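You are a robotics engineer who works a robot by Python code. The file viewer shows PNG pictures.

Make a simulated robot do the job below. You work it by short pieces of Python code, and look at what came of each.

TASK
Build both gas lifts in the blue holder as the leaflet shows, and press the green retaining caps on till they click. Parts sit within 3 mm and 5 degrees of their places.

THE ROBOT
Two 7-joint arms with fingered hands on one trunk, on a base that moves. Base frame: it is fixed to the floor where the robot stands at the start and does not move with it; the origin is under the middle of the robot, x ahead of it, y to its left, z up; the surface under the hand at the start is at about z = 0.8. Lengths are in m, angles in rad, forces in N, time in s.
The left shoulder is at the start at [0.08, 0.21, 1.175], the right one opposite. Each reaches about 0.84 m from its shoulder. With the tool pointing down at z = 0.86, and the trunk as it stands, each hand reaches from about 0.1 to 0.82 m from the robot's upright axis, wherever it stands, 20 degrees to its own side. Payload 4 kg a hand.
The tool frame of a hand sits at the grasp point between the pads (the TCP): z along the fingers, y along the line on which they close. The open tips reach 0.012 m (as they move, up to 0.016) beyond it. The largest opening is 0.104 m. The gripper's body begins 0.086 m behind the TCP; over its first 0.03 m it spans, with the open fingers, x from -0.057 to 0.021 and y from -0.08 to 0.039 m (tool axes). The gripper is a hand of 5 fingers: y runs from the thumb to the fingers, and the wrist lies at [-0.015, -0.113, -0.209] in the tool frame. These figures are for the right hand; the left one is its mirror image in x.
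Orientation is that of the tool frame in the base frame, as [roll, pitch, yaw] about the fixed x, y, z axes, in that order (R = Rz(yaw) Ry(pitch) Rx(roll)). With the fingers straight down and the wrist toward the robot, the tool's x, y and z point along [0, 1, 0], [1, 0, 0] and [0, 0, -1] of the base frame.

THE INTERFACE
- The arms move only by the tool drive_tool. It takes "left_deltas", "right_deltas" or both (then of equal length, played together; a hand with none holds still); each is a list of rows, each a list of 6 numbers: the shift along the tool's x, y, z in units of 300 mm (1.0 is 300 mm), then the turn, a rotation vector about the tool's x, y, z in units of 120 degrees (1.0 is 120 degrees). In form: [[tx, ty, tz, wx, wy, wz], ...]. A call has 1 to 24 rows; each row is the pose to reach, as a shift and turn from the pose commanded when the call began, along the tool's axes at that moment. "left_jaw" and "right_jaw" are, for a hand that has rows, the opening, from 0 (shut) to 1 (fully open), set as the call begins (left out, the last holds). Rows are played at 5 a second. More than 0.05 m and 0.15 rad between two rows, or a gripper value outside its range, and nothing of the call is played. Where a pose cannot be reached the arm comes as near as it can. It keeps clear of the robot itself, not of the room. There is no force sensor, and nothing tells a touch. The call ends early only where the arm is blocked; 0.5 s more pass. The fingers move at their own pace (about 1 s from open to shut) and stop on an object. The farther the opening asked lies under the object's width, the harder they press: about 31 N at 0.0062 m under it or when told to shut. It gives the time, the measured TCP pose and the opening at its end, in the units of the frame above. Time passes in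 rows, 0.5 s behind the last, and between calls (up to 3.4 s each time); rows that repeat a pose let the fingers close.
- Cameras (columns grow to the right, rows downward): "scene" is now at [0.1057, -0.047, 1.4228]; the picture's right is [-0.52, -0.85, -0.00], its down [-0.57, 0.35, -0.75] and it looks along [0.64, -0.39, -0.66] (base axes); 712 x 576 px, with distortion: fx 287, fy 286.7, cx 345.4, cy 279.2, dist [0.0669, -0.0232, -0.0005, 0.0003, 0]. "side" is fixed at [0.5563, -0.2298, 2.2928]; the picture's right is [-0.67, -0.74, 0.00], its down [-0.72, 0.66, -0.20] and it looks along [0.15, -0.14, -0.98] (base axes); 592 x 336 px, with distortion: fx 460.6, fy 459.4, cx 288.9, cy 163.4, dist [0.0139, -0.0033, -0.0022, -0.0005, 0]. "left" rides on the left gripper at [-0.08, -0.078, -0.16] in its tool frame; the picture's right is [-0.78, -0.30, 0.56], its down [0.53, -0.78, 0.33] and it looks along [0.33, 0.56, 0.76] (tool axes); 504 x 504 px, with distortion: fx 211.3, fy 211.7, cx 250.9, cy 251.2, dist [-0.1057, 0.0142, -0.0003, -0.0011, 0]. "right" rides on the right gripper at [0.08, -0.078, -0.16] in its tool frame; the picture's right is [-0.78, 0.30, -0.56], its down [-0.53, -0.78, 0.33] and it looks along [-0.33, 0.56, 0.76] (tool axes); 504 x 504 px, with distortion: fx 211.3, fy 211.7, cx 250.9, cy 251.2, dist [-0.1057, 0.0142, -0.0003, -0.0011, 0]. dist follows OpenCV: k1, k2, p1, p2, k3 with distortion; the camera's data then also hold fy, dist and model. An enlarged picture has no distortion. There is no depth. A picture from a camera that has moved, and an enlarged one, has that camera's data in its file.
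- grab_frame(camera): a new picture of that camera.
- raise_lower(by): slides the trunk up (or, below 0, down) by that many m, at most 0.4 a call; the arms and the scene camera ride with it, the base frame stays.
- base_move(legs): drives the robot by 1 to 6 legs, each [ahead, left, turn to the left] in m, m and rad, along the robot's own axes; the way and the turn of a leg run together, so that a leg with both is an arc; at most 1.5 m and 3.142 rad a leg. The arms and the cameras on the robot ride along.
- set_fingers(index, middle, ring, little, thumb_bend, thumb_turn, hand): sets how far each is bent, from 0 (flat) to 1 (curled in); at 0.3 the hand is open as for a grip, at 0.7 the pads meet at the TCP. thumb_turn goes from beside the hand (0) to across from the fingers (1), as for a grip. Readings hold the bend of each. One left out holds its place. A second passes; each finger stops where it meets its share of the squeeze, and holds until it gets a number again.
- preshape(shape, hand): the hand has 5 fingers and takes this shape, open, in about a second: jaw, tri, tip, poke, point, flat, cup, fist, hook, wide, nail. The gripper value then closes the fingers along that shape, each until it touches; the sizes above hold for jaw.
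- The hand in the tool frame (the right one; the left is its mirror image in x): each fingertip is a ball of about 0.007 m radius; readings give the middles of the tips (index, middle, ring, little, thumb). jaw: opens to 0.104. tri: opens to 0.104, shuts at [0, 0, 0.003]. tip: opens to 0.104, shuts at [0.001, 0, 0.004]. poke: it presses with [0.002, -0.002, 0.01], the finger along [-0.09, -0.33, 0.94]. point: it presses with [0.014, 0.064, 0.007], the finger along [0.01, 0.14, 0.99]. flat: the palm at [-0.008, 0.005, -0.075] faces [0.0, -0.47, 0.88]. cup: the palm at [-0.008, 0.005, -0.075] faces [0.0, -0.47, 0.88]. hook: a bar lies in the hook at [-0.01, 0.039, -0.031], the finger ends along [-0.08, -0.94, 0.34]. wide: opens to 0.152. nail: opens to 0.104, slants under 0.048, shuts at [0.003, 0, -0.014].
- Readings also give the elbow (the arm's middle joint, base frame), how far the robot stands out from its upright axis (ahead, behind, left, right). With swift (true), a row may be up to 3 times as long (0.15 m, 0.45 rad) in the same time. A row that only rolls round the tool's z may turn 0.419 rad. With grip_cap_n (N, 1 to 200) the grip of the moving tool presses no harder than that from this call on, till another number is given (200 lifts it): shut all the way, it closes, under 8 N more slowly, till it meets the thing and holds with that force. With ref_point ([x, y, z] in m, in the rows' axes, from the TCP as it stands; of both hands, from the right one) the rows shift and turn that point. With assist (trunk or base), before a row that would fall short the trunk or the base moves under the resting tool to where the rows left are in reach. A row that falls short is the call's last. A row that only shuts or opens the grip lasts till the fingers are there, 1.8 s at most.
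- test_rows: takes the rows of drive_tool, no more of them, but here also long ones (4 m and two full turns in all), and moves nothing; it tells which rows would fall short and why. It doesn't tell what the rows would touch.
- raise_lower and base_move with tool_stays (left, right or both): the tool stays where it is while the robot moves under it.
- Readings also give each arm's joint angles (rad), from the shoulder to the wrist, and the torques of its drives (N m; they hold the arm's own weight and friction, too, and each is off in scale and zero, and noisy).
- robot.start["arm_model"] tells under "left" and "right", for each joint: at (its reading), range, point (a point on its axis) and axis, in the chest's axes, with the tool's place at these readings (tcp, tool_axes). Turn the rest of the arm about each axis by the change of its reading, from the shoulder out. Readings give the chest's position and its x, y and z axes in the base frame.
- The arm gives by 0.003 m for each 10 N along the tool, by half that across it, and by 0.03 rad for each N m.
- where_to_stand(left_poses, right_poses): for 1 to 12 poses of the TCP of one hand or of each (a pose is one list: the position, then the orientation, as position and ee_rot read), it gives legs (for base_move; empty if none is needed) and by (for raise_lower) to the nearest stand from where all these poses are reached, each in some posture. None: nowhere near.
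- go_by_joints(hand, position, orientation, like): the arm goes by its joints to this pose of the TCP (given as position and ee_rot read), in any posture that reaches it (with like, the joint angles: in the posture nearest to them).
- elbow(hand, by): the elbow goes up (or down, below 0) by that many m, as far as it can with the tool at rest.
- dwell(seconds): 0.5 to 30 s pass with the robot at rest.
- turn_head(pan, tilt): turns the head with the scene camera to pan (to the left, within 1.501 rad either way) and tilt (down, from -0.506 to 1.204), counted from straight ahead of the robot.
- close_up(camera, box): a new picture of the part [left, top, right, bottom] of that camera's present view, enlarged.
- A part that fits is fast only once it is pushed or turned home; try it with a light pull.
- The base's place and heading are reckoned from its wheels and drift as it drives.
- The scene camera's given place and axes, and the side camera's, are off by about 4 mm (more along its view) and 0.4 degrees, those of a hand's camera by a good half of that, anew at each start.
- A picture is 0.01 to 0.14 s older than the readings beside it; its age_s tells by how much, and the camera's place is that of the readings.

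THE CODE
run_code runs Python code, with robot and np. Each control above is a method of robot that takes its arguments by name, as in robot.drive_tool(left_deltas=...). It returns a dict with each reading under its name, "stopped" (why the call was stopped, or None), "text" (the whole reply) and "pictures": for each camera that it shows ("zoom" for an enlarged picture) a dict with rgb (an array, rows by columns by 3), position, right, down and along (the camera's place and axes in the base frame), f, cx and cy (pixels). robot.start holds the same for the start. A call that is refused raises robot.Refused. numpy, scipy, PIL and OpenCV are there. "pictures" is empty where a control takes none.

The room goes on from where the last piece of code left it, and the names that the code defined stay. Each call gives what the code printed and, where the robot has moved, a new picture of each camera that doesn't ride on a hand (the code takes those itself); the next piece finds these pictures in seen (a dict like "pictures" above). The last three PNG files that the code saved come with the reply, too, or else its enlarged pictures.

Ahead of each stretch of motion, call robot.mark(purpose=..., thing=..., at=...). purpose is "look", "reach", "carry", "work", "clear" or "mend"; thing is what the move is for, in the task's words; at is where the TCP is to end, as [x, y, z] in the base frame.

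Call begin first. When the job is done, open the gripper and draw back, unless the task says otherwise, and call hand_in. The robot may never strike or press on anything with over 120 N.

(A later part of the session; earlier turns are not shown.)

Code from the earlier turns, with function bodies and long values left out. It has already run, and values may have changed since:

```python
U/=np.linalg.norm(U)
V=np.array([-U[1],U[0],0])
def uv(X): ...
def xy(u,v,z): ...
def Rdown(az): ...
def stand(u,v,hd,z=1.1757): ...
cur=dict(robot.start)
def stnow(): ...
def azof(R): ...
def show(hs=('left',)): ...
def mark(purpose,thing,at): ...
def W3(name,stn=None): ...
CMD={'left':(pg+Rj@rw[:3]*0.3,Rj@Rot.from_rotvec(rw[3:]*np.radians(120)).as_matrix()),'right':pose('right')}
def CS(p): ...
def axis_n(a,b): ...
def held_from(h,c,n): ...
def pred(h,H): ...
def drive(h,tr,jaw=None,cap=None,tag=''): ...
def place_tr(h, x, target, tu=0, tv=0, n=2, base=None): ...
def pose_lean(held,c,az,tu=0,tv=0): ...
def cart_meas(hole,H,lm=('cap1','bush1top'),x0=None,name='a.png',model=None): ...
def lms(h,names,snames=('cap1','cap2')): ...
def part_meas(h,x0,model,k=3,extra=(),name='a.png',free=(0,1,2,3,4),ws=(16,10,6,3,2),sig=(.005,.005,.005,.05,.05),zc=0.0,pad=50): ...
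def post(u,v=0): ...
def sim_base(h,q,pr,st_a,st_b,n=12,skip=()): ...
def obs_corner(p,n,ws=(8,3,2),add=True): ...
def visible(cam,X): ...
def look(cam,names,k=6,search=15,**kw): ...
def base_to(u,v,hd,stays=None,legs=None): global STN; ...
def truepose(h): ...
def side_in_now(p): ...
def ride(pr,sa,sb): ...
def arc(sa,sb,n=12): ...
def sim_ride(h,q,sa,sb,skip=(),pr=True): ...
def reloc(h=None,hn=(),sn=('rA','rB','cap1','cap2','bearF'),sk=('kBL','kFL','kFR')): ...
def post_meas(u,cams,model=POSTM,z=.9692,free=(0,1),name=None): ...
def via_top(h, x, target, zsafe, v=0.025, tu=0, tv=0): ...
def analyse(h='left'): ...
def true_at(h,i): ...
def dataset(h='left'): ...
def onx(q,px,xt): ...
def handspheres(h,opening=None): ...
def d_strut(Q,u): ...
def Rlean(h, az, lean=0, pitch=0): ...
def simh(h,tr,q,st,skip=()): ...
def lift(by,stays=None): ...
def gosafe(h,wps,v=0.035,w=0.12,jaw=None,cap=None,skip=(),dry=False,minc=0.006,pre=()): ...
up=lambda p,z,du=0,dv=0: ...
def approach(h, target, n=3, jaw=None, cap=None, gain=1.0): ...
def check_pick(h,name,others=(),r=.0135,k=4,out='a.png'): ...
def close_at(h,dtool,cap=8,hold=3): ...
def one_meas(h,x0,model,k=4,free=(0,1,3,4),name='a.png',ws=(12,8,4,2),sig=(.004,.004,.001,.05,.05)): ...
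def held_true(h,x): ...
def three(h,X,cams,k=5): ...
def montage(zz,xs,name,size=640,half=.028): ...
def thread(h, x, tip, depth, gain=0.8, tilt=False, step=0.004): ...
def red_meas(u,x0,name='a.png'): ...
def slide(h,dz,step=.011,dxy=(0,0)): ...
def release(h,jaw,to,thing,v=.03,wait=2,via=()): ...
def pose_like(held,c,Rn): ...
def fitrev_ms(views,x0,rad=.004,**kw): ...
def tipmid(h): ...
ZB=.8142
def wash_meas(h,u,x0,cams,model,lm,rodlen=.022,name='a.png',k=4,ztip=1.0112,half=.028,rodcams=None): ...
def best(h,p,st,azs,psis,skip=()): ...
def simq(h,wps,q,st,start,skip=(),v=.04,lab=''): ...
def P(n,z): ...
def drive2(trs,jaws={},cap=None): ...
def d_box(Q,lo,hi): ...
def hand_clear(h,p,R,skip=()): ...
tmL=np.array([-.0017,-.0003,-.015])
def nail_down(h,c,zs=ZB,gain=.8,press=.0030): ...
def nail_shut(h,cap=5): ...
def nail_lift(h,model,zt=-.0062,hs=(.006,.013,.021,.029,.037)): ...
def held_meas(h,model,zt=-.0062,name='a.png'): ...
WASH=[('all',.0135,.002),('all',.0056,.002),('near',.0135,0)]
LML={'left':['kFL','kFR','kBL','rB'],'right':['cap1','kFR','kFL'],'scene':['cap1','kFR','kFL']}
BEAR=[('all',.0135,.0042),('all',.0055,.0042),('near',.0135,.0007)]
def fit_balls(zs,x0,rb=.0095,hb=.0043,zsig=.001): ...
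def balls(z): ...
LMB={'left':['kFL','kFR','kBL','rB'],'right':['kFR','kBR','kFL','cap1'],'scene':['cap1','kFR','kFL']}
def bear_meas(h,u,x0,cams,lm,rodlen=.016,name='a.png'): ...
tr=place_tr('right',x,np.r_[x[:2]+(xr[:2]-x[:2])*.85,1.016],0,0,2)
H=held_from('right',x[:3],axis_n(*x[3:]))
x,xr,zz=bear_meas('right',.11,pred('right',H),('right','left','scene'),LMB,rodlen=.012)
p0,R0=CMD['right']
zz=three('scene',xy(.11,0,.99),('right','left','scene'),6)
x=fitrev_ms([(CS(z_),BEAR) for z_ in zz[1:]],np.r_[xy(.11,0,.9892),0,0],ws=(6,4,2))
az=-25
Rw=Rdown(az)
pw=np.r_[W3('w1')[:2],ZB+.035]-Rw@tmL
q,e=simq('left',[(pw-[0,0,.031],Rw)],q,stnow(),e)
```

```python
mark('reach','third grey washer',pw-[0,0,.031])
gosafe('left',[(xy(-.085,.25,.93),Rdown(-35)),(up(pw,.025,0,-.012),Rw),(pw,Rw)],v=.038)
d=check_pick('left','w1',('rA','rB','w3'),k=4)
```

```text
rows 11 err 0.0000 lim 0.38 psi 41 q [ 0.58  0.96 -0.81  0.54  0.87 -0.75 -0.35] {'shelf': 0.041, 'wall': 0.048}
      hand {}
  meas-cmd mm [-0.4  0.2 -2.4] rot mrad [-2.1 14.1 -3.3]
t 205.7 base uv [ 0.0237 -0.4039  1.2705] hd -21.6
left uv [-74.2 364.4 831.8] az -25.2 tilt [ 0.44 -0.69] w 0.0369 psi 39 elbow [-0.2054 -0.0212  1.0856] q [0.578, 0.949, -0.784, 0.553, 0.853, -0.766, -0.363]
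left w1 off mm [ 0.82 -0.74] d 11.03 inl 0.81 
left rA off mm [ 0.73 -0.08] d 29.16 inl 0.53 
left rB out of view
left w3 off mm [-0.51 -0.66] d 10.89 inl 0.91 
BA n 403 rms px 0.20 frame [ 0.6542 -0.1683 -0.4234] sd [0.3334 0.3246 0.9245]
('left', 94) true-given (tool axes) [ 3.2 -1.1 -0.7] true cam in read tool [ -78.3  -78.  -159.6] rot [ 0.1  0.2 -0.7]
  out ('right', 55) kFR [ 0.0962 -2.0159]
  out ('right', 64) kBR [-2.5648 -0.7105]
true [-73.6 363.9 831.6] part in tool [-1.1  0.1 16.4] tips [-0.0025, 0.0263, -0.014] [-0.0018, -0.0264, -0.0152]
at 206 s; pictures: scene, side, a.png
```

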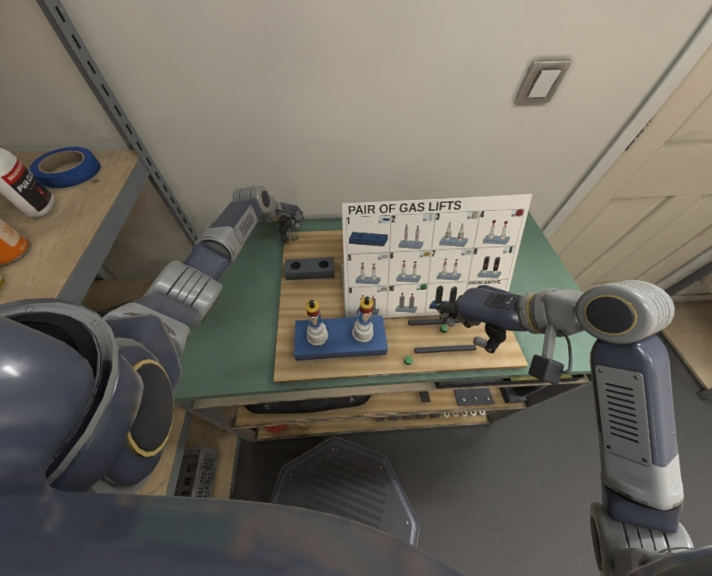

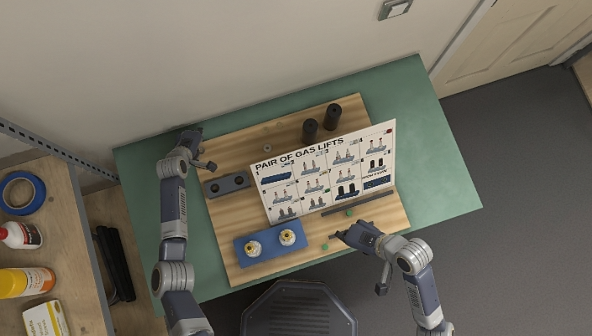

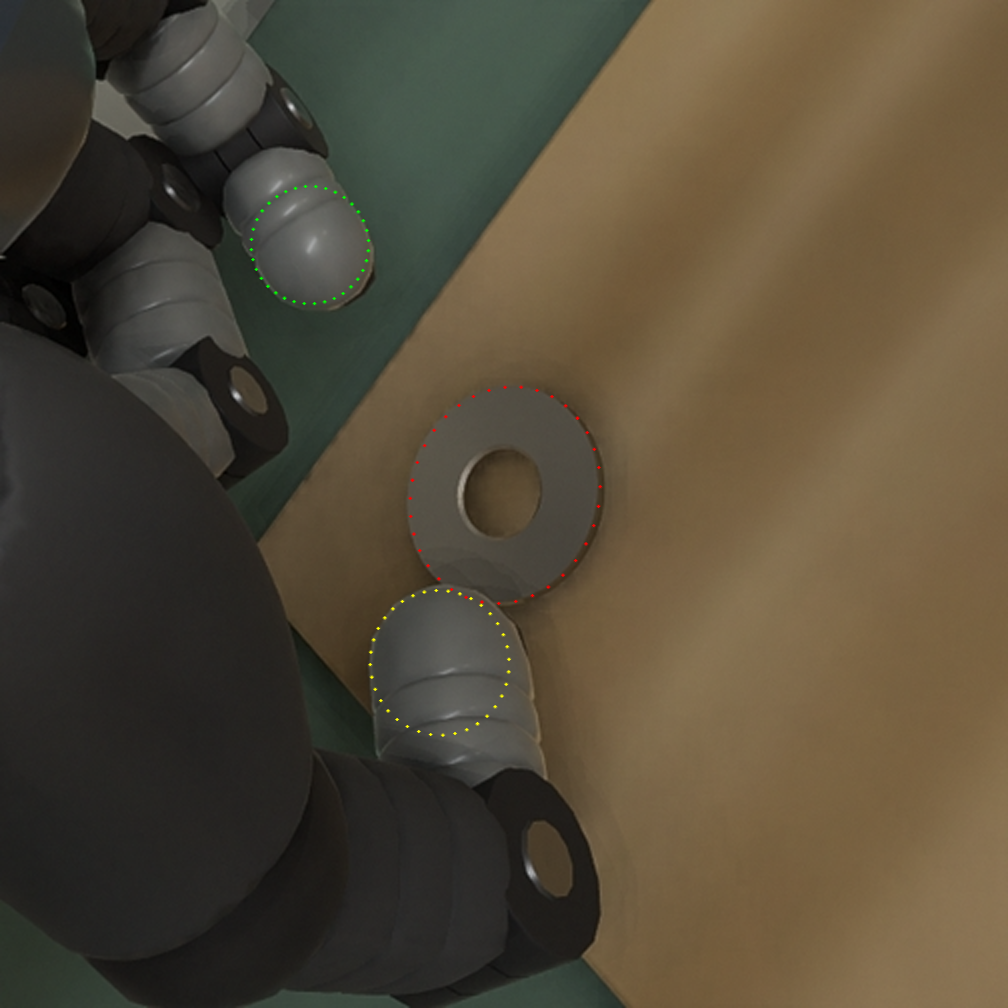

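```python
nail_down('left',W3('w1')-.001*U-.001*V);nail_shut('left')
mark('carry','third grey washer',xy(0,0,.99))
H=nail_lift('left',WASH,zt=-.0055)
```

```text
shift [ -2.   -0.1 -24.1]
  meas-cmd mm [1.3 1.5 0.7] rot mrad [-7.9 11.7 -1.2]
[-0.0018, 0.0252, -0.014] [-0.0009, -0.0272, -0.0148]
  meas-cmd mm [1.8 1.6 0.3] rot mrad [-7.2 12.3 -1.2]
t 208.4 base uv [ 0.0237 -0.4039  1.2713] hd -21.6
left uv [-73.7 365.7 807.4] az -25.1 tilt [ 0.66 -0.47] w 0.0226 psi 38 elbow [-0.1931 -0.0197  1.0864] q [0.529, 0.953, -0.749, 0.428, 0.906, -0.688, -0.454]
[-0.0023, 0.0166, -0.0153] [-0.002, -0.0187, -0.015]
  meas-cmd mm [ 0.9 -1.  -1.3] rot mrad [-2.1 14.1 -3.3]
t 210.4 base uv [ 0.0237 -0.4039  1.2707] hd -21.6
left uv [-74.6 363.1 842.8] az -25.2 tilt [ 0.44 -0.69] w 0.0194 psi 40 elbow [-0.2121 -0.0219  1.086 ] q [0.607, 0.953, -0.822, 0.607, 0.855, -0.796, -0.325]
[-0.0032, 0.0168, -0.0132] [-0.0014, -0.019, -0.0147]
rev [-72.51 360.03 852.14] tilt deg [0.95 1.84] inl 73 of 150
in tool [-3.4 -2.  -9.3]
at 210 s; pictures: scene, side, a.png
```

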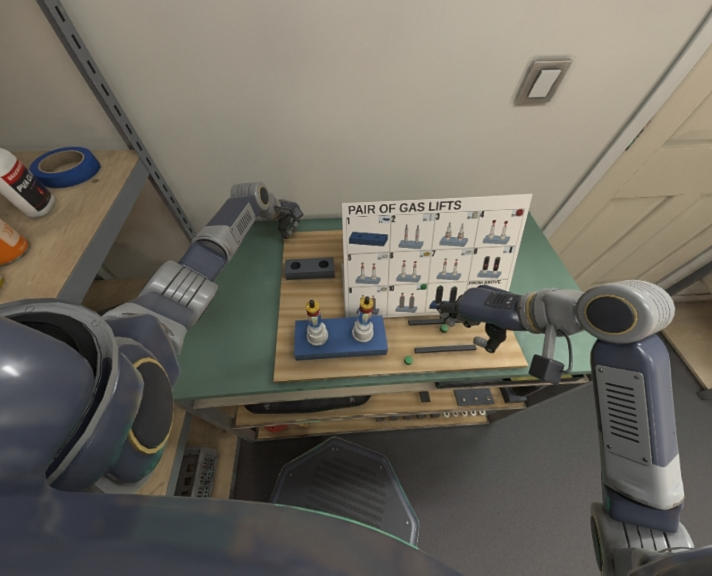

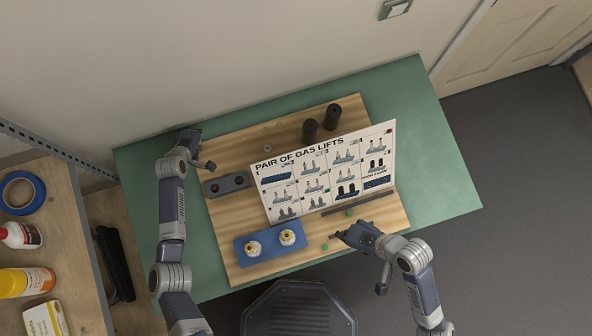

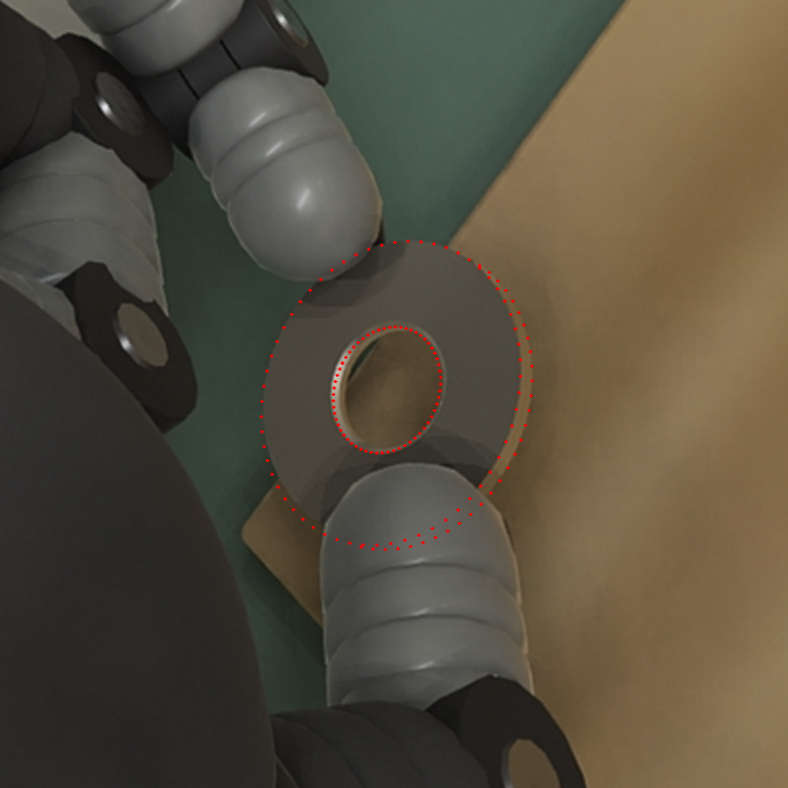

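```python
H=(np.array([-.0018,-.0003,-.0058]),np.array([0,0,-1.]))
pe,Re=pose_lean(H,xy(0,-.0005,1.019),-56)
gosafe('left',[(xy(-.078,.29,.90),Rdown(-30)),(xy(-.07,.2,.96),Rdown(-43)),(xy(-.03,.07,1.016),Re),(pe,Re)],v=.036,skip=('A',))
x,xr,zz=wash_meas('left',0,pred('left',H),('left','right','scene'),WASH,LML,rodlen=.015)
```

```text
rows 14 err 0.0000 lim 0.27 psi 24 q [ 1.23  0.44 -1.18  2.29  0.74 -1.74 -0.16] {'leaf': 0.079, 'shelf': 0.042, 'wall': 0.064, 'B': 0.066}
      hand {}
  meas-cmd mm [ 1.7 -0.5  0.2] rot mrad [-1.9  7.8 -0. ]
t 213.8 base uv [ 0.0237 -0.4039  1.2706] hd -21.6
left uv [   0.9    0.7 1013.4] az -56.0 tilt [ 0.28 -0.36] w 0.0194 psi 24 elbow [-0.2481 -0.185   0.9944] q [1.234, 0.433, -1.192, 2.304, 0.737, -1.74, -0.147]
left kFL off mm [ 0.39 -0.68] 20 20 
left kBL off mm [ 0.31 -0.94] 20 15 
right cap1 off mm [ 0.74 -1.12] d 18.28 inl 0.78 
right kFR off mm [ 0.78 -1.15] 20 20 
right kFL off mm [ 0.44 -0.97] 18 20 
scene cap1 off mm [ 0.   -0.12] d 18.27 inl 0.84 
scene kFR off mm [-0.08 -0.17] 20 20 
scene kFL off mm [-0.06 -0.1 ] 20 20 
BA n 411 rms px 0.19 frame [ 0.6541 -0.1683 -0.4233] sd [0.3295 0.3205 0.9197]
  out ('right', 55) kFR [ 0.1036 -1.9951]
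  out ('right', 64) kBR [-2.5875 -0.7179]
rev [   2.05   -3.11 1019.53] tilt deg [ 3.12 -3.66] inl 221 of 450
rev [  -0.11    0.   1011.2 ] tilt deg [0. 0.] inl 66 of 264
at 214 s; pictures: scene, side, a.png
```

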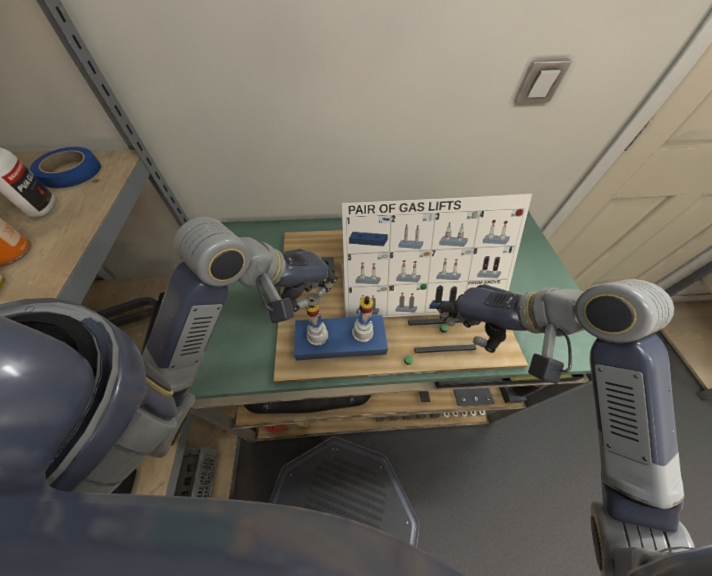

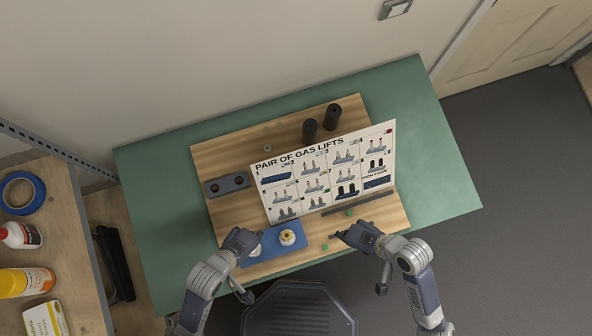

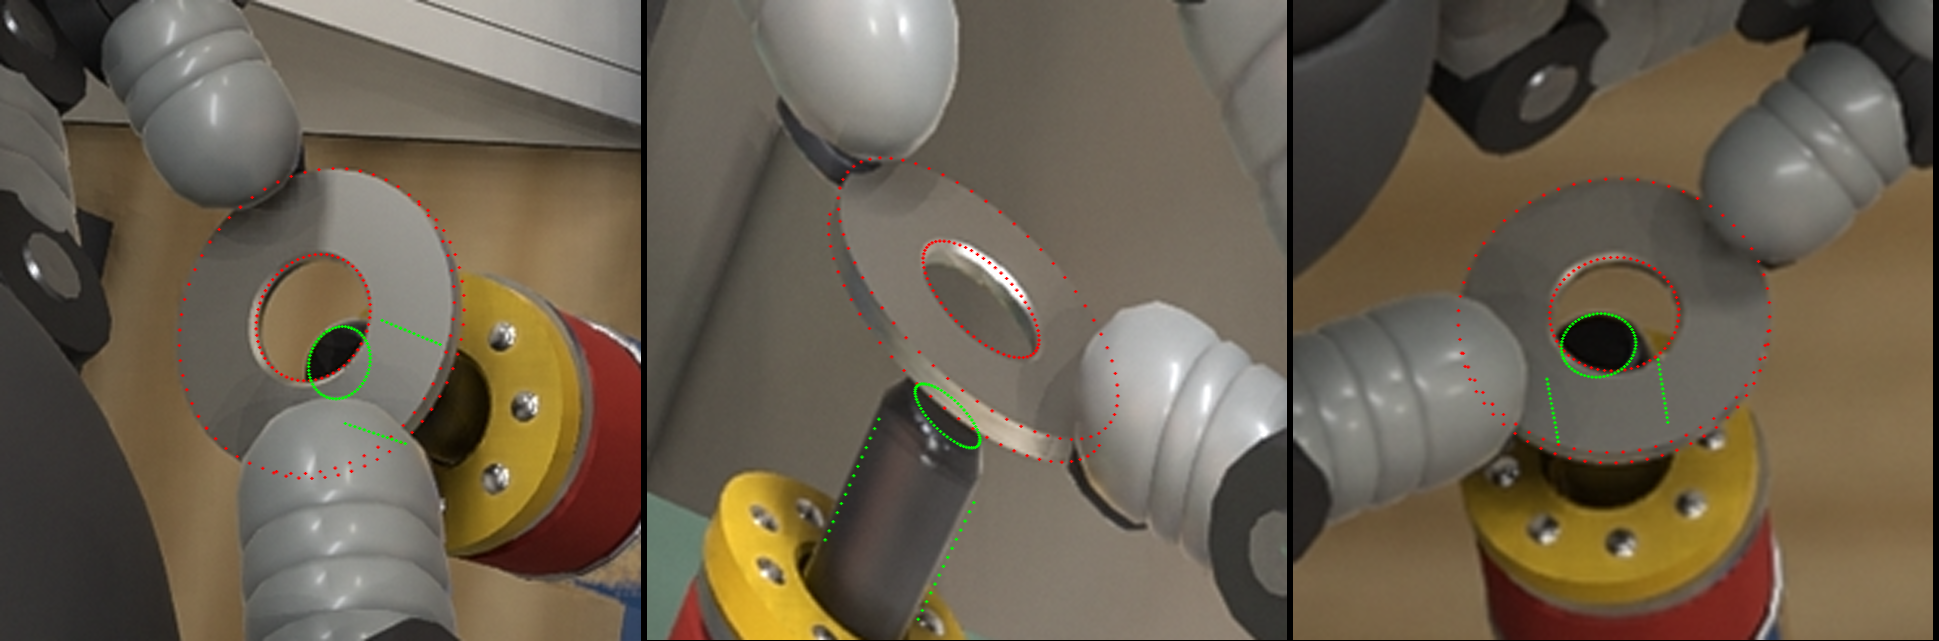

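```python
H=held_from('left',x[:3],axis_n(*x[3:]))
thread('left',x,xr[:3]-.0002*U,.006,gain=.9)
x,xr,zz=wash_meas('left',0,pred('left',H),('left','right','scene'),WASH,LML,rodlen=.015)
```

```text
meas-cmd mm [-0.9  0.1 -1.1] rot mrad [-1.9  7.8 -1. ]
t 215.7 base uv [ 0.0237 -0.4039  1.2706] hd -21.6
left uv [ -3.8   4.  997.8] az -56.1 tilt [ 0.28 -0.36] w 0.0194 psi 20 elbow [-0.2381 -0.2058  0.9879] q [1.314, 0.361, -1.243, 2.274, 0.695, -1.714, -0.244]
left kFL off mm [-1.12  0.47] 20 20 
left kBL off mm [-1.17  0.11] 20 15 
right cap1 off mm [ 0.64 -0.94] d 18.27 inl 0.82 
right kFR off mm [ 0.69 -0.96] 20 20 
right kFL off mm [ 0.39 -0.82] 19 20 
scene cap1 off mm [ 0.06 -0.08] d 18.28 inl 0.84 
scene kFR off mm [-0.04 -0.12] 20 20 
scene kFL off mm [-0.02 -0.09] 20 20 
BA n 419 rms px 0.19 frame [ 0.6541 -0.1683 -0.4233] sd [0.3262 0.317  0.9159]
  out ('right', 55) kFR [ 0.111  -1.9757]
  out ('right', 64) kBR [-2.609  -0.7274]
rev [  -2.15    1.73 1004.4 ] tilt deg [ 1.26 -2.33] inl 203 of 450
rev [  -1.77    1.62 1011.2 ] tilt deg [0. 0.] inl 123 of 264
at 216 s; pictures: scene, side, a.png
```

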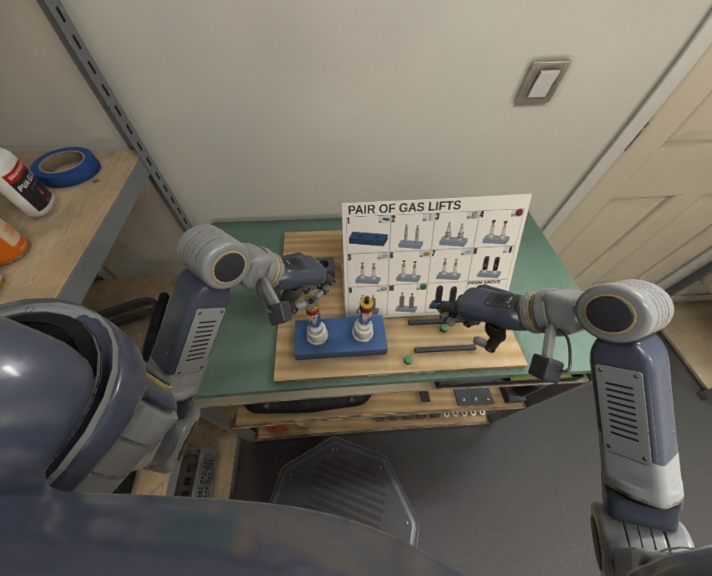

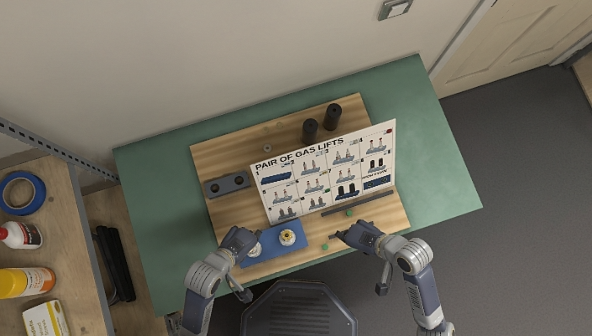

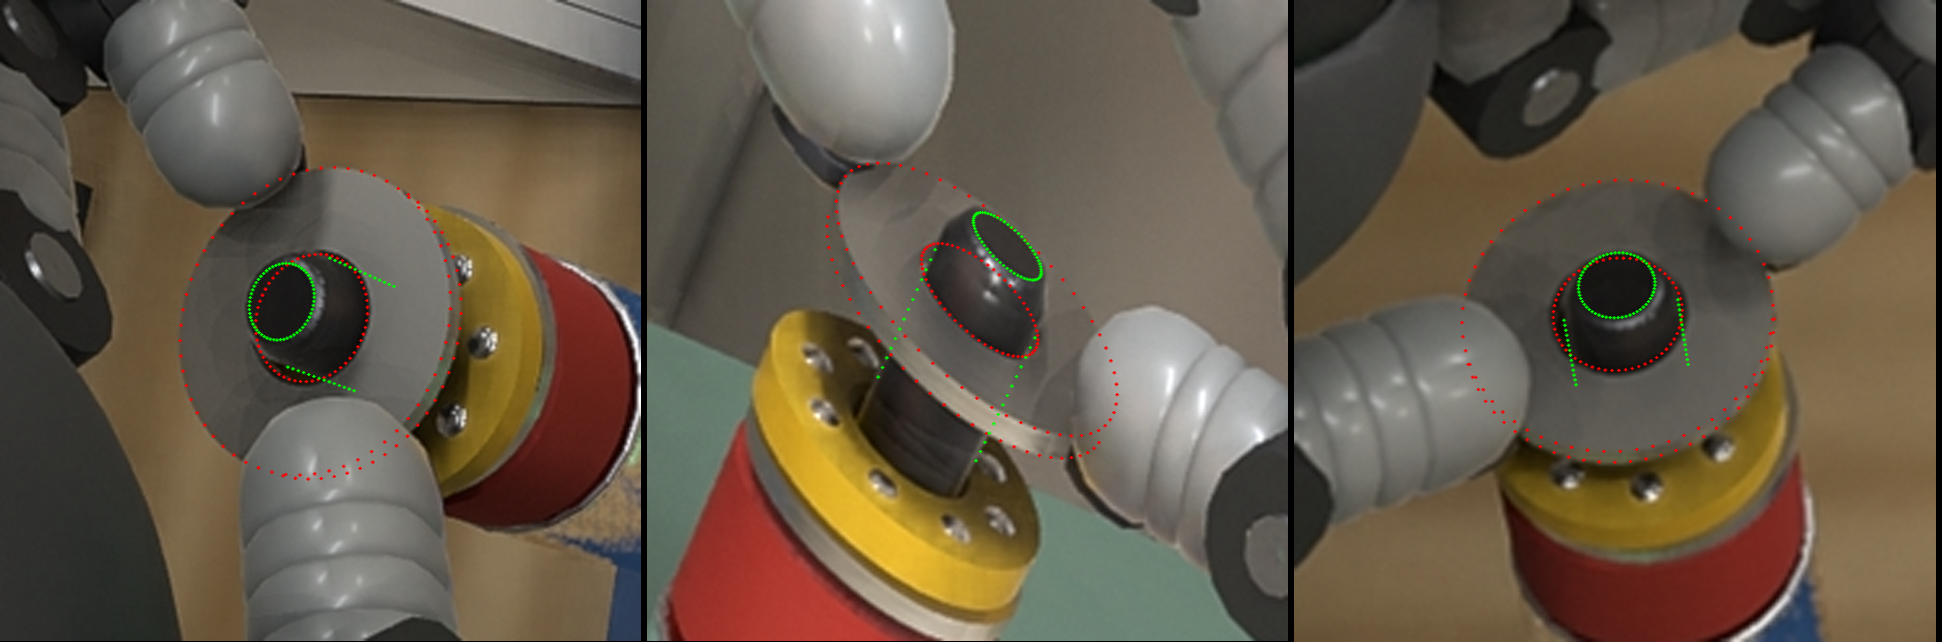

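```python
slide('left',.0085,step=.008,dxy=(.001,-.001))
p0,R0=CMD['left']
release('left',.038/.104,(up(p0,.032,-.03,.035),R0),'third grey washer',via=[(up(p0,.028),R0)],v=.022)
zz=three('scene',xy(0,0,.995),('scene','right','left'),6)
x=fitrev_ms([(CS(z_),WASH) for z_ in zz[:2]],np.r_[xy(0,0,.9942),0,0],ws=(6,4,2));montage(zz,[(x,WASH)],'a.png')
for az in range(-120,-49,10):print(az,{k:round(d*1000) for k,d in hand_clear('left',P('w3',.803),Rdown(az)).items() if d<.06 and k!='board'})
res=[]
for u in(-.06,-.04,-.02):
  for hd in(-35,-40,-45,-50,-55,-60):
    for z_ in(1.2,1.235,1.27):
        st=stand(u,-.398,hd,z_);r_=[best('left',P('w3',.803),st,range(-110,-59,5),[30,40,50])]
        r_+=[best('left',xy(.11,0,.99),st,range(-120,-29,10),[20,30,40,50],('A','B'))]
        res.append((min(a[0] for a in r_),u,hd,z_,r_))
for r_ in sorted(res,key=lambda a:-a[0])[:12]:print('%.2f'%r_[0],r_[1:4],[('%.2f'%a[0],a[1],a[2]) for a in r_[4]])
```

```text
meas-cmd mm [ 1.1 -2.3  3. ] rot mrad [-1.9  7.8 -1. ]
t 216.3 base uv [ 0.0236 -0.4039  1.2706] hd -21.6
left uv [ -0.9   0.7 993.4] az -56.1 tilt [ 0.28 -0.36] w 0.0194 psi 18 elbow [-0.2288 -0.2171  0.983 ] q [1.351, 0.314, -1.281, 2.276, 0.656, -1.709, -0.278]
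rows 7 err 0.0000 lim 0.26 psi 28 q [ 1.24  0.56 -1.05  2.18  0.89 -1.73 -0.24] {'shelf': 0.053, 'B': 0.064, 'A': 0.012, 'body': 0.08}
  meas-cmd mm [-0.6  0.2  1.8] rot mrad [-2.3  9.8 -1. ]
t 218.9 base uv [ 0.0236 -0.4039  1.2706] hd -21.6
left uv [ -32.6   38.2 1024.2] az -56.1 tilt [ 0.35 -0.46] w 0.0393 psi 27 elbow [-0.2652 -0.1654  1.0103] q [1.23, 0.548, -1.037, 2.185, 0.901, -1.735, -0.234]
rev [ -0.03  -0.99 994.98] tilt deg [ 0.07 -1.56] inl 141 of 300
-120 {'wall': 39, 'strut': 31}
-110 {'wall': 56, 'strut': 36}
-100 {'leaf': 58, 'strut': 40}
-90 {'leaf': 41, 'strut': 44, 'rack': 59}
-80 {'leaf': 27, 'strut': 49, 'rack': 53}
-70 {'leaf': 18, 'strut': 41, 'rack': 50}
-60 {'leaf': 12, 'strut': 22, 'rack': 48}
-50 {'leaf': 9, 'strut': 2, 'rack': 49}
1.00 (-0.06, -45, 1.2) [('1.00', -90, 30), ('1.00', -120, 50)]
1.00 (-0.06, -50, 1.2) [('1.00', -95, 30), ('1.00', -110, 50)]
1.00 (-0.06, -50, 1.235) [('1.00', -90, 30), ('1.00', -120, 50)]
1.00 (-0.06, -55, 1.2) [('1.00', -100, 30), ('1.00', -110, 50)]
1.00 (-0.06, -55, 1.235) [('1.00', -95, 30), ('1.00', -120, 50)]
1.00 (-0.04, -45, 1.2) [('1.00', -90, 30), ('1.00', -110, 50)]
1.00 (-0.04, -50, 1.2) [('1.00', -100, 30), ('1.00', -110, 50)]
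1.00 (-0.04, -50, 1.235) [('1.00', -90, 30), ('1.00', -120, 50)]
1.00 (-0.02, -40, 1.2) [('1.00', -90, 30), ('1.00', -110, 50)]
1.00 (-0.02, -45, 1.2) [('1.00', -95, 30), ('1.00', -110, 50)]
1.00 (-0.02, -45, 1.235) [('1.00', -90, 30), ('1.00', -120, 50)]
1.00 (-0.02, -50, 1.2) [('1.00', -100, 40), ('1.00', -110, 50)]
at 219 s; pictures: scene, side, a.png
```

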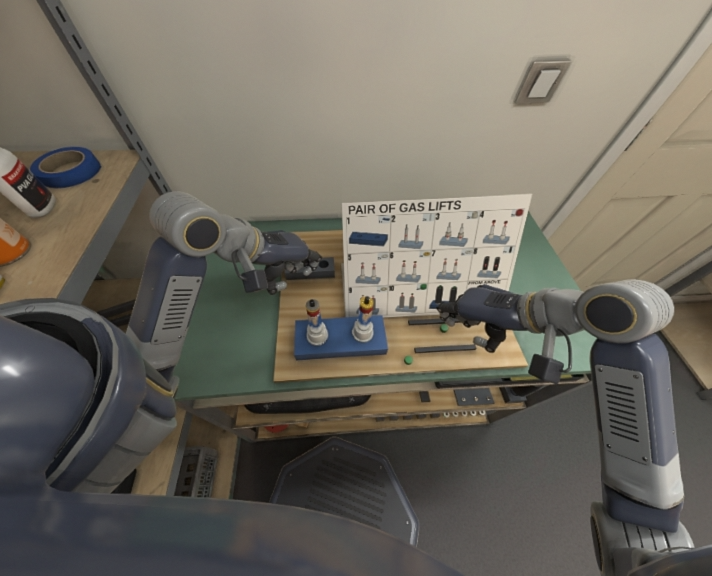

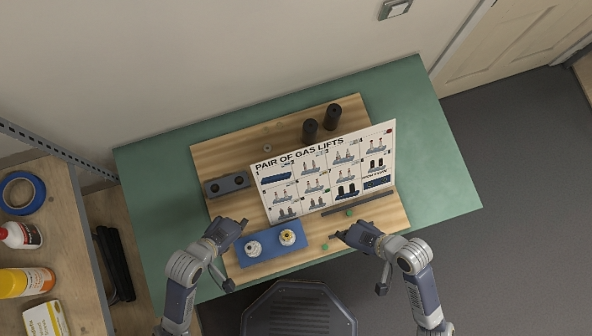

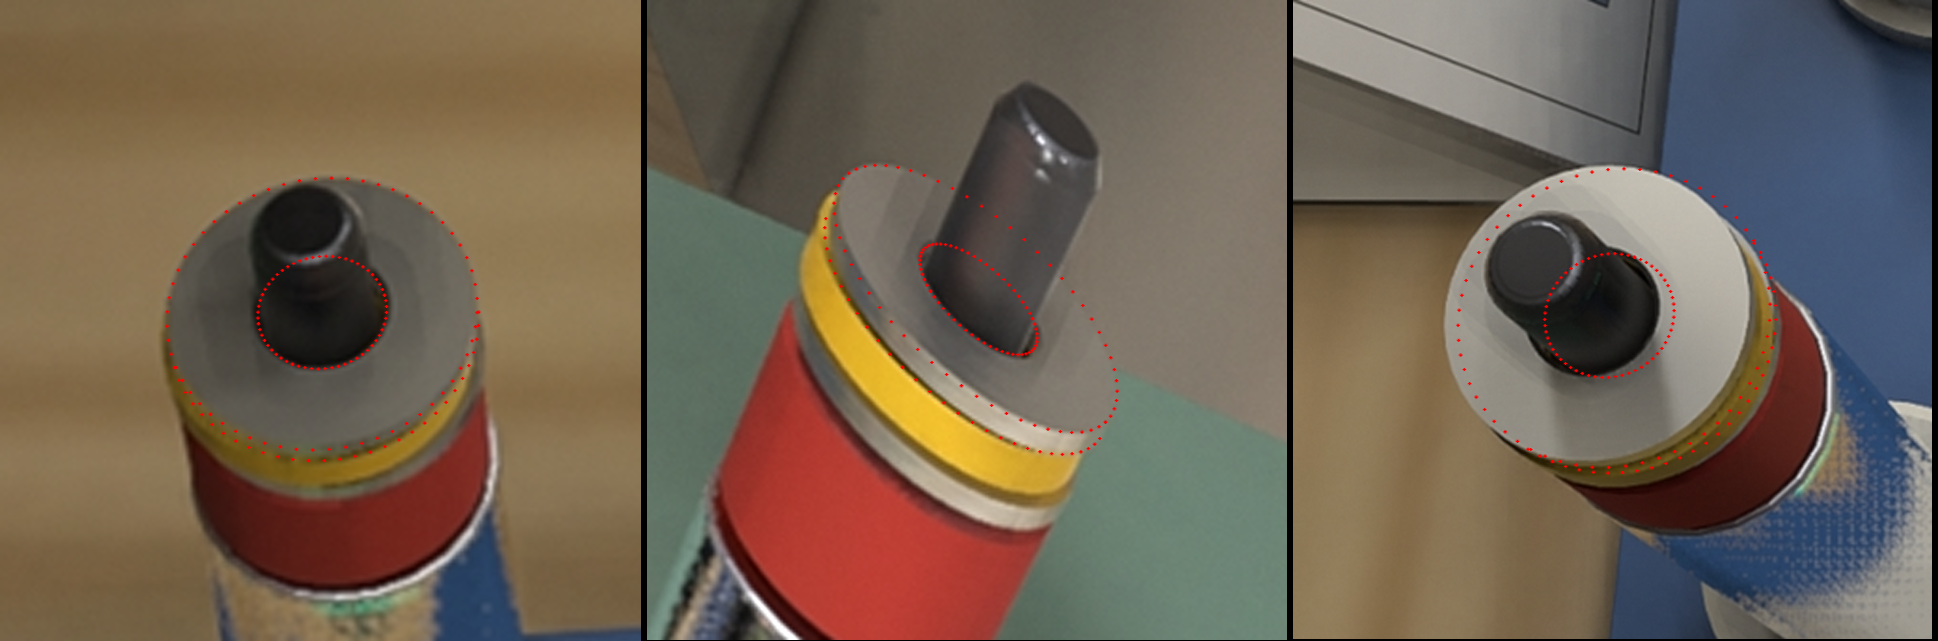

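```python
sa=stnow();q0=np.array(cur['left_joint angles'])
for S in[(-.02,-.398,-50,1.27),(0,-.398,-52,1.27),(-.02,-.398,-56,1.27),(-.02,-.398,-47,1.235)]:
    sb=stand(*S);print(S)
    sim_ride('left',q0,sa,sb,pr=False);sim_ride('right',np.array(cur['right_joint angles']),sa,sb,pr=False);e0=ride(CMD['left'],sa,sb);print('   ',np.round(uv(e0[0]),3),azof(e0[1]))
    for az in(-80,-88):
        Rw=Rdown(az);pw=np.r_[W3('w3')[:2],ZB+.035]-Rw@tmL
        q,e=simq('left',[(xy(-.03,.13,.99),Rdown(-80)),(xy(-.0,.27,.92),Rw),(up(pw,.03,-.05,0),Rw),(pw,Rw)],q0,sb,e0,('A',),lab='to w3')
        q,e=simq('left',[(pw-[0,0,.031],Rw)],q,sb,e);print(q)
        q,e=simq('left',[(pw,Rw),(up(pw,.03,-.05,0),Rw),(xy(-.0,.27,.92),Rw),(xy(-.02,.14,1.0),Rdown(-90)),(xy(.04,.04,1.035),Rdown(-90)),(xy(.11,0,1.013),Rdown(-90)),(xy(.11,0,.99),Rdown(-90))],q,sb,e,('B',),lab='to B');print(q)
```

```text
(-0.02, -0.398, -50, 1.27)
left ride {'leaf': 0.087, 'shelf': 0.055, 'table': 0.099, 'B': 0.003, 'A': 0.015}
right ride {}
    [0.141 0.017 1.022] -84.3631660818104
   to w3 rows 16 err 0.000 lim j5 0.13 psi 38 {'leaf': 13, 'B': 13, 'hleaf': 13, 'hB': 13, 'hrack': 47}
    rows 3 err 0.000 lim j3 0.56 psi 38 {'leaf': 18, 'hleaf': 18}
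[ 0.8713  0.8692 -0.7972  0.5993  1.2115 -1.0276 -1.2095]
   to B rows 17 err 0.000 lim j5 0.09 psi 19 {'leaf': 13, 'A': 30, 'hleaf': 13, 'hA': 30, 'hrack': 46}
[ 1.5068  0.3417 -1.1852  2.2184  0.8584 -1.7788 -0.5395]
   to w3 rows 16 err 0.000 lim j5 0.13 psi 39 {'leaf': 24, 'B': 13, 'hleaf': 24, 'hB': 13}
    rows 3 err 0.000 lim j3 0.42 psi 39 {'leaf': 29, 'hleaf': 29, 'hstrut': 47}
[ 0.8167  0.936  -0.7809  0.4569  1.2959 -1.094  -1.4063]
   to B rows 17 err 0.000 lim j5 0.09 psi 19 {'leaf': 28, 'A': 30, 'hleaf': 28, 'hA': 30, 'hrack': 49}
[ 1.5117  0.3458 -1.192   2.2184  0.8612 -1.7755 -0.5366]
(0, -0.398, -52, 1.27)
left ride {'leaf': 0.085, 'shelf': 0.055, 'table': 0.099, 'B': 0.006, 'A': 0.016}
right ride {}
    [0.175 0.011 1.022] -86.3631660818104
   to w3 rows 17 err 0.000 lim j0 0.04 psi 37 {'leaf': 13, 'B': 10, 'hleaf': 13, 'hB': 10, 'hrack': 47}
    rows 3 err 0.000 lim j3 0.63 psi 37 {'leaf': 18, 'A': 47, 'hleaf': 18}
[ 0.9864  0.8356 -0.7984  0.6645  1.1909 -1.0691 -1.2299]
   to B rows 17 err 0.000 lim j5 0.02 psi 14 {'leaf': 13, 'A': 30, 'hleaf': 13, 'hA': 30, 'hrack': 46}
[ 1.672   0.2561 -1.1672  2.2598  0.8651 -1.8765 -0.6628]
   to w3 rows 17 err 0.000 lim j0 0.04 psi 38 {'leaf': 24, 'B': 10, 'hleaf': 24, 'hB': 10}
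    rows 3 err 0.000 lim j3 0.50 psi 38 {'leaf': 29, 'A': 50, 'hleaf': 29, 'hstrut': 47}
[ 0.9353  0.8995 -0.7865  0.5347  1.2695 -1.1341 -1.4138]
   to B rows 17 err 0.000 lim j5 0.02 psi 14 {'leaf': 28, 'A': 30, 'hleaf': 28, 'hA': 30, 'hrack': 49}
[ 1.6775  0.2594 -1.1742  2.2598  0.8675 -1.8737 -0.6604]
(-0.02, -0.398, -56, 1.27)
left ride {'leaf': 0.088, 'shelf': 0.055, 'table': 0.099, 'B': 0.004, 'A': 0.015}
right ride {}
    [ 0.183 -0.002  1.022] -90.36316608181039
   to w3 rows 17 err 0.000 lim j0 0.03 psi 34 {'leaf': 13, 'B': 4, 'hleaf': 13, 'hB': 4, 'hrack': 47}
    rows 3 err 0.000 lim j3 0.65 psi 34 {'leaf': 18, 'A': 45, 'hleaf': 18}
[ 1.0406  0.8135 -0.7498  0.6875  1.1399 -1.0801 -1.2164]
   to B rows 17 err 0.000 lim j5 0.02 psi 13 {'leaf': 13, 'A': 30, 'hleaf': 13, 'hA': 30, 'hrack': 46}
[ 1.7192  0.2408 -1.1675  2.2677  0.8415 -1.876  -0.6526]
   to w3 rows 17 err 0.000 lim j0 0.03 psi 36 {'leaf': 24, 'B': 4, 'hleaf': 24, 'hB': 4}
    rows 3 err 0.000 lim j3 0.53 psi 36 {'leaf': 29, 'A': 48, 'hleaf': 29, 'hstrut': 47}
[ 0.9947  0.8781 -0.7409  0.5623  1.2181 -1.1424 -1.3963]
   to B rows 17 err 0.000 lim j5 0.02 psi 14 {'leaf': 28, 'A': 30, 'hleaf': 28, 'hA': 30, 'hrack': 49}
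[ 1.726   0.2447 -1.176   2.2677  0.8443 -1.8729 -0.6497]
(-0.02, -0.398, -47, 1.235)
left ride {'leaf': 0.076, 'shelf': 0.055, 'table': 0.064, 'B': 0.01, 'A': 0.007}
right ride {}
    [0.119 0.025 0.987] -81.36316608181039
   to w3 rows 15 err 0.000 lim j5 0.14 psi 38 {'leaf': 13, 'B': 19, 'hleaf': 13, 'hB': 19, 'hrack': 47}
    rows 3 err 0.000 lim j3 0.64 psi 38 {'leaf': 18, 'hleaf': 18}
[ 0.826   0.9031 -0.8084  0.6789  1.1851 -1.0811 -1.111 ]
   to B rows 17 err 0.000 lim j5 0.09 psi 28 {'leaf': 13, 'A': 30, 'hleaf': 13, 'hA': 30, 'hrack': 46}
[ 1.2891  0.5599 -1.0849  2.218   1.0044 -1.76   -0.3261]
   to w3 rows 15 err 0.000 lim j5 0.14 psi 40 {'leaf': 24, 'B': 19, 'hleaf': 24, 'hB': 19}
    rows 3 err 0.000 lim j3 0.51 psi 40 {'leaf': 29, 'hleaf': 29, 'hstrut': 47}
[ 0.7784  0.9638 -0.7953  0.5491  1.2694 -1.144  -1.3027]
   to B rows 17 err 0.000 lim j5 0.10 psi 29 {'leaf': 28, 'A': 30, 'hleaf': 28, 'hA': 30, 'hrack': 49}
[ 1.2922  0.5631 -1.0894  2.218   1.0066 -1.757  -0.3242]
at 219 s; pictures: none, as the robot has not moved
```

```python
for S in[(-.03,-.398,-46,1.27),(-.015,-.398,-46,1.27),(-.04,-.398,-49,1.27)]:
    sb=stand(*S);print(S)
    rd=ride((xy(-.015,.17,.97),Rdown(-82)),sb,sa);print('   ',np.round(uv(rd[0]),3),azof(rd[1]))
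    q1,e=simq('left',[rd],q0,sa,CMD['left'],('A',),lab='aside');sim_ride('left',q1,sa,sb,pr=False);e0=ride(e,sa,sb)
    for az in(-86,):
        Rw=Rdown(az);pw=np.r_[W3('w3')[:2],ZB+.035]-Rw@tmL
        q,e=simq('left',[(xy(-.005,.275,.915),Rw),(up(pw,.03,-.05,0.003),Rw),(pw,Rw)],q1,sb,e0,lab='to w3')
        q,e=simq('left',[(pw-[0,0,.031],Rw)],q,sb,e);print(q)
        q,e=simq('left',[(pw,Rw),(up(pw,.03,-.05,0.003),Rw),(xy(-.005,.275,.915),Rw),(xy(-.01,.15,.975),Rdown(-90)),(xy(.07,.06,1.012),Rdown(-90)),(xy(.11,0,1.013),Rdown(-90)),(xy(.11,0,.99),Rdown(-90))],q,sb,e,('B',),lab='to B');print(q)
```

```text
(-0.03, -0.398, -46, 1.27)
    [-0.197  0.12   0.971] -57.64079657500231
   aside rows 7 err 0.000 lim j5 0.28 psi 30 {'shelf': 15}
left ride {'leaf': 0.035, 'shelf': 0.015}
   to w3 rows 9 err 0.000 lim j5 0.37 psi 41 {'leaf': 21, 'hleaf': 21}
    rows 3 err 0.000 lim j3 0.34 psi 40 {'leaf': 26, 'hleaf': 26, 'hstrut': 48}
[ 0.6675  0.9749 -0.7752  0.3707  1.323  -1.0377 -1.3808]
   to B rows 16 err 0.000 lim j5 0.26 psi 24 {'leaf': 25, 'A': 46, 'hleaf': 25, 'hA': 46}
[ 1.3167  0.433  -1.1854  2.1625  0.8652 -1.6935 -0.4379]
(-0.015, -0.398, -46, 1.27)
    [-0.211  0.114  0.971] -57.64079657500231
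   aside rows 7 err 0.000 lim j5 0.28 psi 30 {'shelf': 6}
left ride {'leaf': 0.035, 'shelf': 0.006}
   to w3 rows 9 err 0.000 lim j5 0.35 psi 40 {'leaf': 21, 'hleaf': 21}
    rows 3 err 0.000 lim j3 0.38 psi 40 {'leaf': 26, 'hleaf': 26, 'hstrut': 48}
[ 0.7145  0.9556 -0.7843  0.4158  1.3124 -1.0578 -1.3818]
   to B rows 16 err 0.000 lim j5 0.23 psi 22 {'leaf': 25, 'A': 46, 'hleaf': 25, 'hA': 46}
[ 1.3909  0.3974 -1.1888  2.1866  0.876  -1.7327 -0.4936]
(-0.04, -0.398, -49, 1.27)
    [-0.215  0.112  0.971] -54.64079657500231
   aside rows 7 err 0.000 lim j5 0.28 psi 29 {'shelf': 4}
left ride {'leaf': 0.035, 'shelf': 0.004}
   to w3 rows 9 err 0.000 lim j5 0.36 psi 40 {'leaf': 21, 'hleaf': 21}
    rows 3 err 0.000 lim j3 0.39 psi 40 {'leaf': 26, 'hleaf': 26, 'hstrut': 48}
[ 0.7394  0.9521 -0.7771  0.4212  1.2995 -1.0431 -1.3549]
   to B rows 16 err 0.000 lim j5 0.24 psi 23 {'leaf': 25, 'A': 46, 'hleaf': 25, 'hA': 46}
[ 1.3695  0.4073 -1.1812  2.1773  0.8473 -1.7097 -0.4456]
at 219 s; pictures: none, as the robot has not moved
```

```python
S2=(-.02,-.398,-47);sb=stand(*S2,sa[3])
wp=(xy(-.03,.2,.955),Rdown(-80))
q1,e=simq('left',[wp],q0,sa,CMD['left'],('A',),lab='fwd');q1=sim_base('left',q1,wp,sa,sb)
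sim_ride('right',np.array(cur['right_joint angles']),sa,sb,pr=False);print(uv(ride(CMD['right'],sa,sb)[0]))
for az in(-86,-90):
    Rw=Rdown(az);pw=np.r_[W3('w3')[:2],ZB+.035]-Rw@tmL
    q,e=simq('left',[(xy(.0,.28,.91),Rw),(up(pw,.03,-.05,0.005),Rw),(pw,Rw)],q1,sb,wp,lab='to w3')
    q,e=simq('left',[(pw-[0,0,.031],Rw)],q,sb,e);print(q)
    q,e=simq('left',[(pw,Rw),(up(pw,.03,-.05,0.005),Rw),(xy(-.005,.28,.915),Rw),(xy(-.01,.15,.975),Rdown(-90)),(xy(.07,.06,1.012),Rdown(-90)),(xy(.11,0,1.013),Rdown(-90)),(xy(.11,0,.99),Rdown(-90))],q,sb,e,('B',),lab='to B');print(q)
```

```text
fwd rows 6 err 0.000 lim j5 0.33 psi 40 {'shelf': 42}
base err 0.0000 psi 31 [ 1.52  0.7  -0.89  1.55  1.13 -1.63 -0.96] {'leaf': 0.061, 'shelf': 0.053}
right ride {}
[ 0.3524 -0.2106  0.99  ]
   to w3 rows 9 err 0.000 lim j0 0.40 psi 41 {'leaf': 21, 'hleaf': 21}
    rows 3 err 0.000 lim j3 0.39 psi 40 {'leaf': 26, 'hleaf': 26, 'hstrut': 48}
[ 0.7338  0.9515 -0.7931  0.4247  1.3154 -1.0544 -1.3749]
   to B rows 16 err 0.000 lim j5 0.23 psi 22 {'leaf': 25, 'A': 46, 'hleaf': 25, 'hA': 46}
[ 1.4127  0.3989 -1.2035  2.1886  0.8726 -1.7257 -0.4865]
   to w3 rows 9 err 0.000 lim j0 0.40 psi 41 {'leaf': 27, 'hleaf': 27}
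    rows 3 err 0.000 lim j3 0.30 psi 41 {'leaf': 32, 'hleaf': 32, 'hstrut': 46}
[ 0.6975  0.9918 -0.7825  0.332   1.3573 -1.089  -1.4825]
   to B rows 16 err 0.000 lim j5 0.24 psi 23 {'leaf': 25, 'A': 46, 'hleaf': 25, 'hA': 46}
[ 1.4157  0.4019 -1.208   2.1886  0.8746 -1.7232 -0.4844]
at 219 s; pictures: none, as the robot has not moved
```

```python
az=-88;Rw=Rdown(az)
mark('reach','fourth grey washer',np.r_[W3('w3')[:2],.804])
gosafe('left',[wp],v=.038,skip=('A',))
base_to(*S2,stays='left')
reloc('left',('w3','rB','br1'),sn=('rA','rB','cap1','cap2'))
```

```text
rows 7 err 0.0000 lim 0.32 psi 40 q [ 0.89  0.89 -0.94  1.27  1.24 -1.46 -0.96] {'leaf': 0.051, 'shelf': 0.042}
      hand {}
  meas-cmd mm [-2.4 -1.3 -1.6] rot mrad [1.4 7.9 4.8]
t 220.8 base uv [ 0.0236 -0.4039  1.2696] hd -21.6
left uv [-32.4 198.7 953.4] az -79.7 tilt [ 0.12 -0.44] w 0.0394 psi 39 elbow [-0.2687 -0.0645  1.0693] q [0.901, 0.878, -0.923, 1.29, 1.227, -1.473, -0.944]
t 224.9 base uv [-0.0167 -0.3966  1.2704] hd -48.2
left uv [-23.2 198.8 954.6] az -81.0 tilt [ 0.18 -0.55] w 0.0394 psi 30 elbow [-0.2284 -0.0548  1.0286] q [1.52, 0.684, -0.873, 1.559, 1.134, -1.648, -0.963]
right uv [ 353.2 -220.4  991.6] az 18.6 tilt [-0.05  0.14] w 0.0372 psi 29 elbow [ 0.3226 -0.5438  1.0077] q [0.935, 0.564, -1.061, 1.995, 1.025, -1.667, -0.565]
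left meas-cmd [ 6.8 -1.2 -0.4] [  1.   10.1 -18.2]
right meas-cmd [-6.4 -3.2  1.6] [-0.3 -2.6  3. ]
scene rA off mm [ 1.92 -0.36] d 29.11 inl 1.00 
scene rB off mm [ 1.89 -0.69] d 29.09 inl 1.00 
scene cap1 off mm [ 0.84 -1.32] d 18.34 inl 0.83 
scene cap2 off mm [ 1.2 -1.8] d 18.06 inl 0.94 
BA n 423 rms px 0.19 frame [ 0.6532 -0.1691 -0.427 ] sd [0.7278 0.7942 1.3321]
  out ('right', 55) kFR [ 0.1124 -1.9749]
  out ('right', 64) kBR [-2.6136 -0.727 ]
scene kBL off mm [-0.   -0.02] 20 20 
scene kFL off mm [-0.03 -0.07] 20 20 
scene kFR off mm [-0.03 -0.11] 20 20 
left w3 off mm [ 0.9  -1.05] d 12.32 inl 0.34 REJ
left rB off mm [1.22 0.29] d 29.23 inl 0.98 
left br1 off mm [-1.35 -7.05] d 22.51 inl 0.17 REJ
BA n 427 rms px 0.19 frame [ 0.6531 -0.1693 -0.4273] sd [0.6121 0.6615 1.2617]
('scene', 103) [ 0.08 -0.02  0.09  0.06  0.12  0.19]
('left', 103) true-given (tool axes) [ 2.5 -1.7  0.5] true cam in read tool [ -78.2  -78.1 -159.6] rot [-0.3  0.2  0. ]
  out ('right', 55) kFR [ 0.113  -1.9763]
  out ('right', 64) kBR [-2.6156 -0.7254]
at 225 s; pictures: scene, side, 967_zoom.png, 968_zoom.png, 969_zoom.png
```

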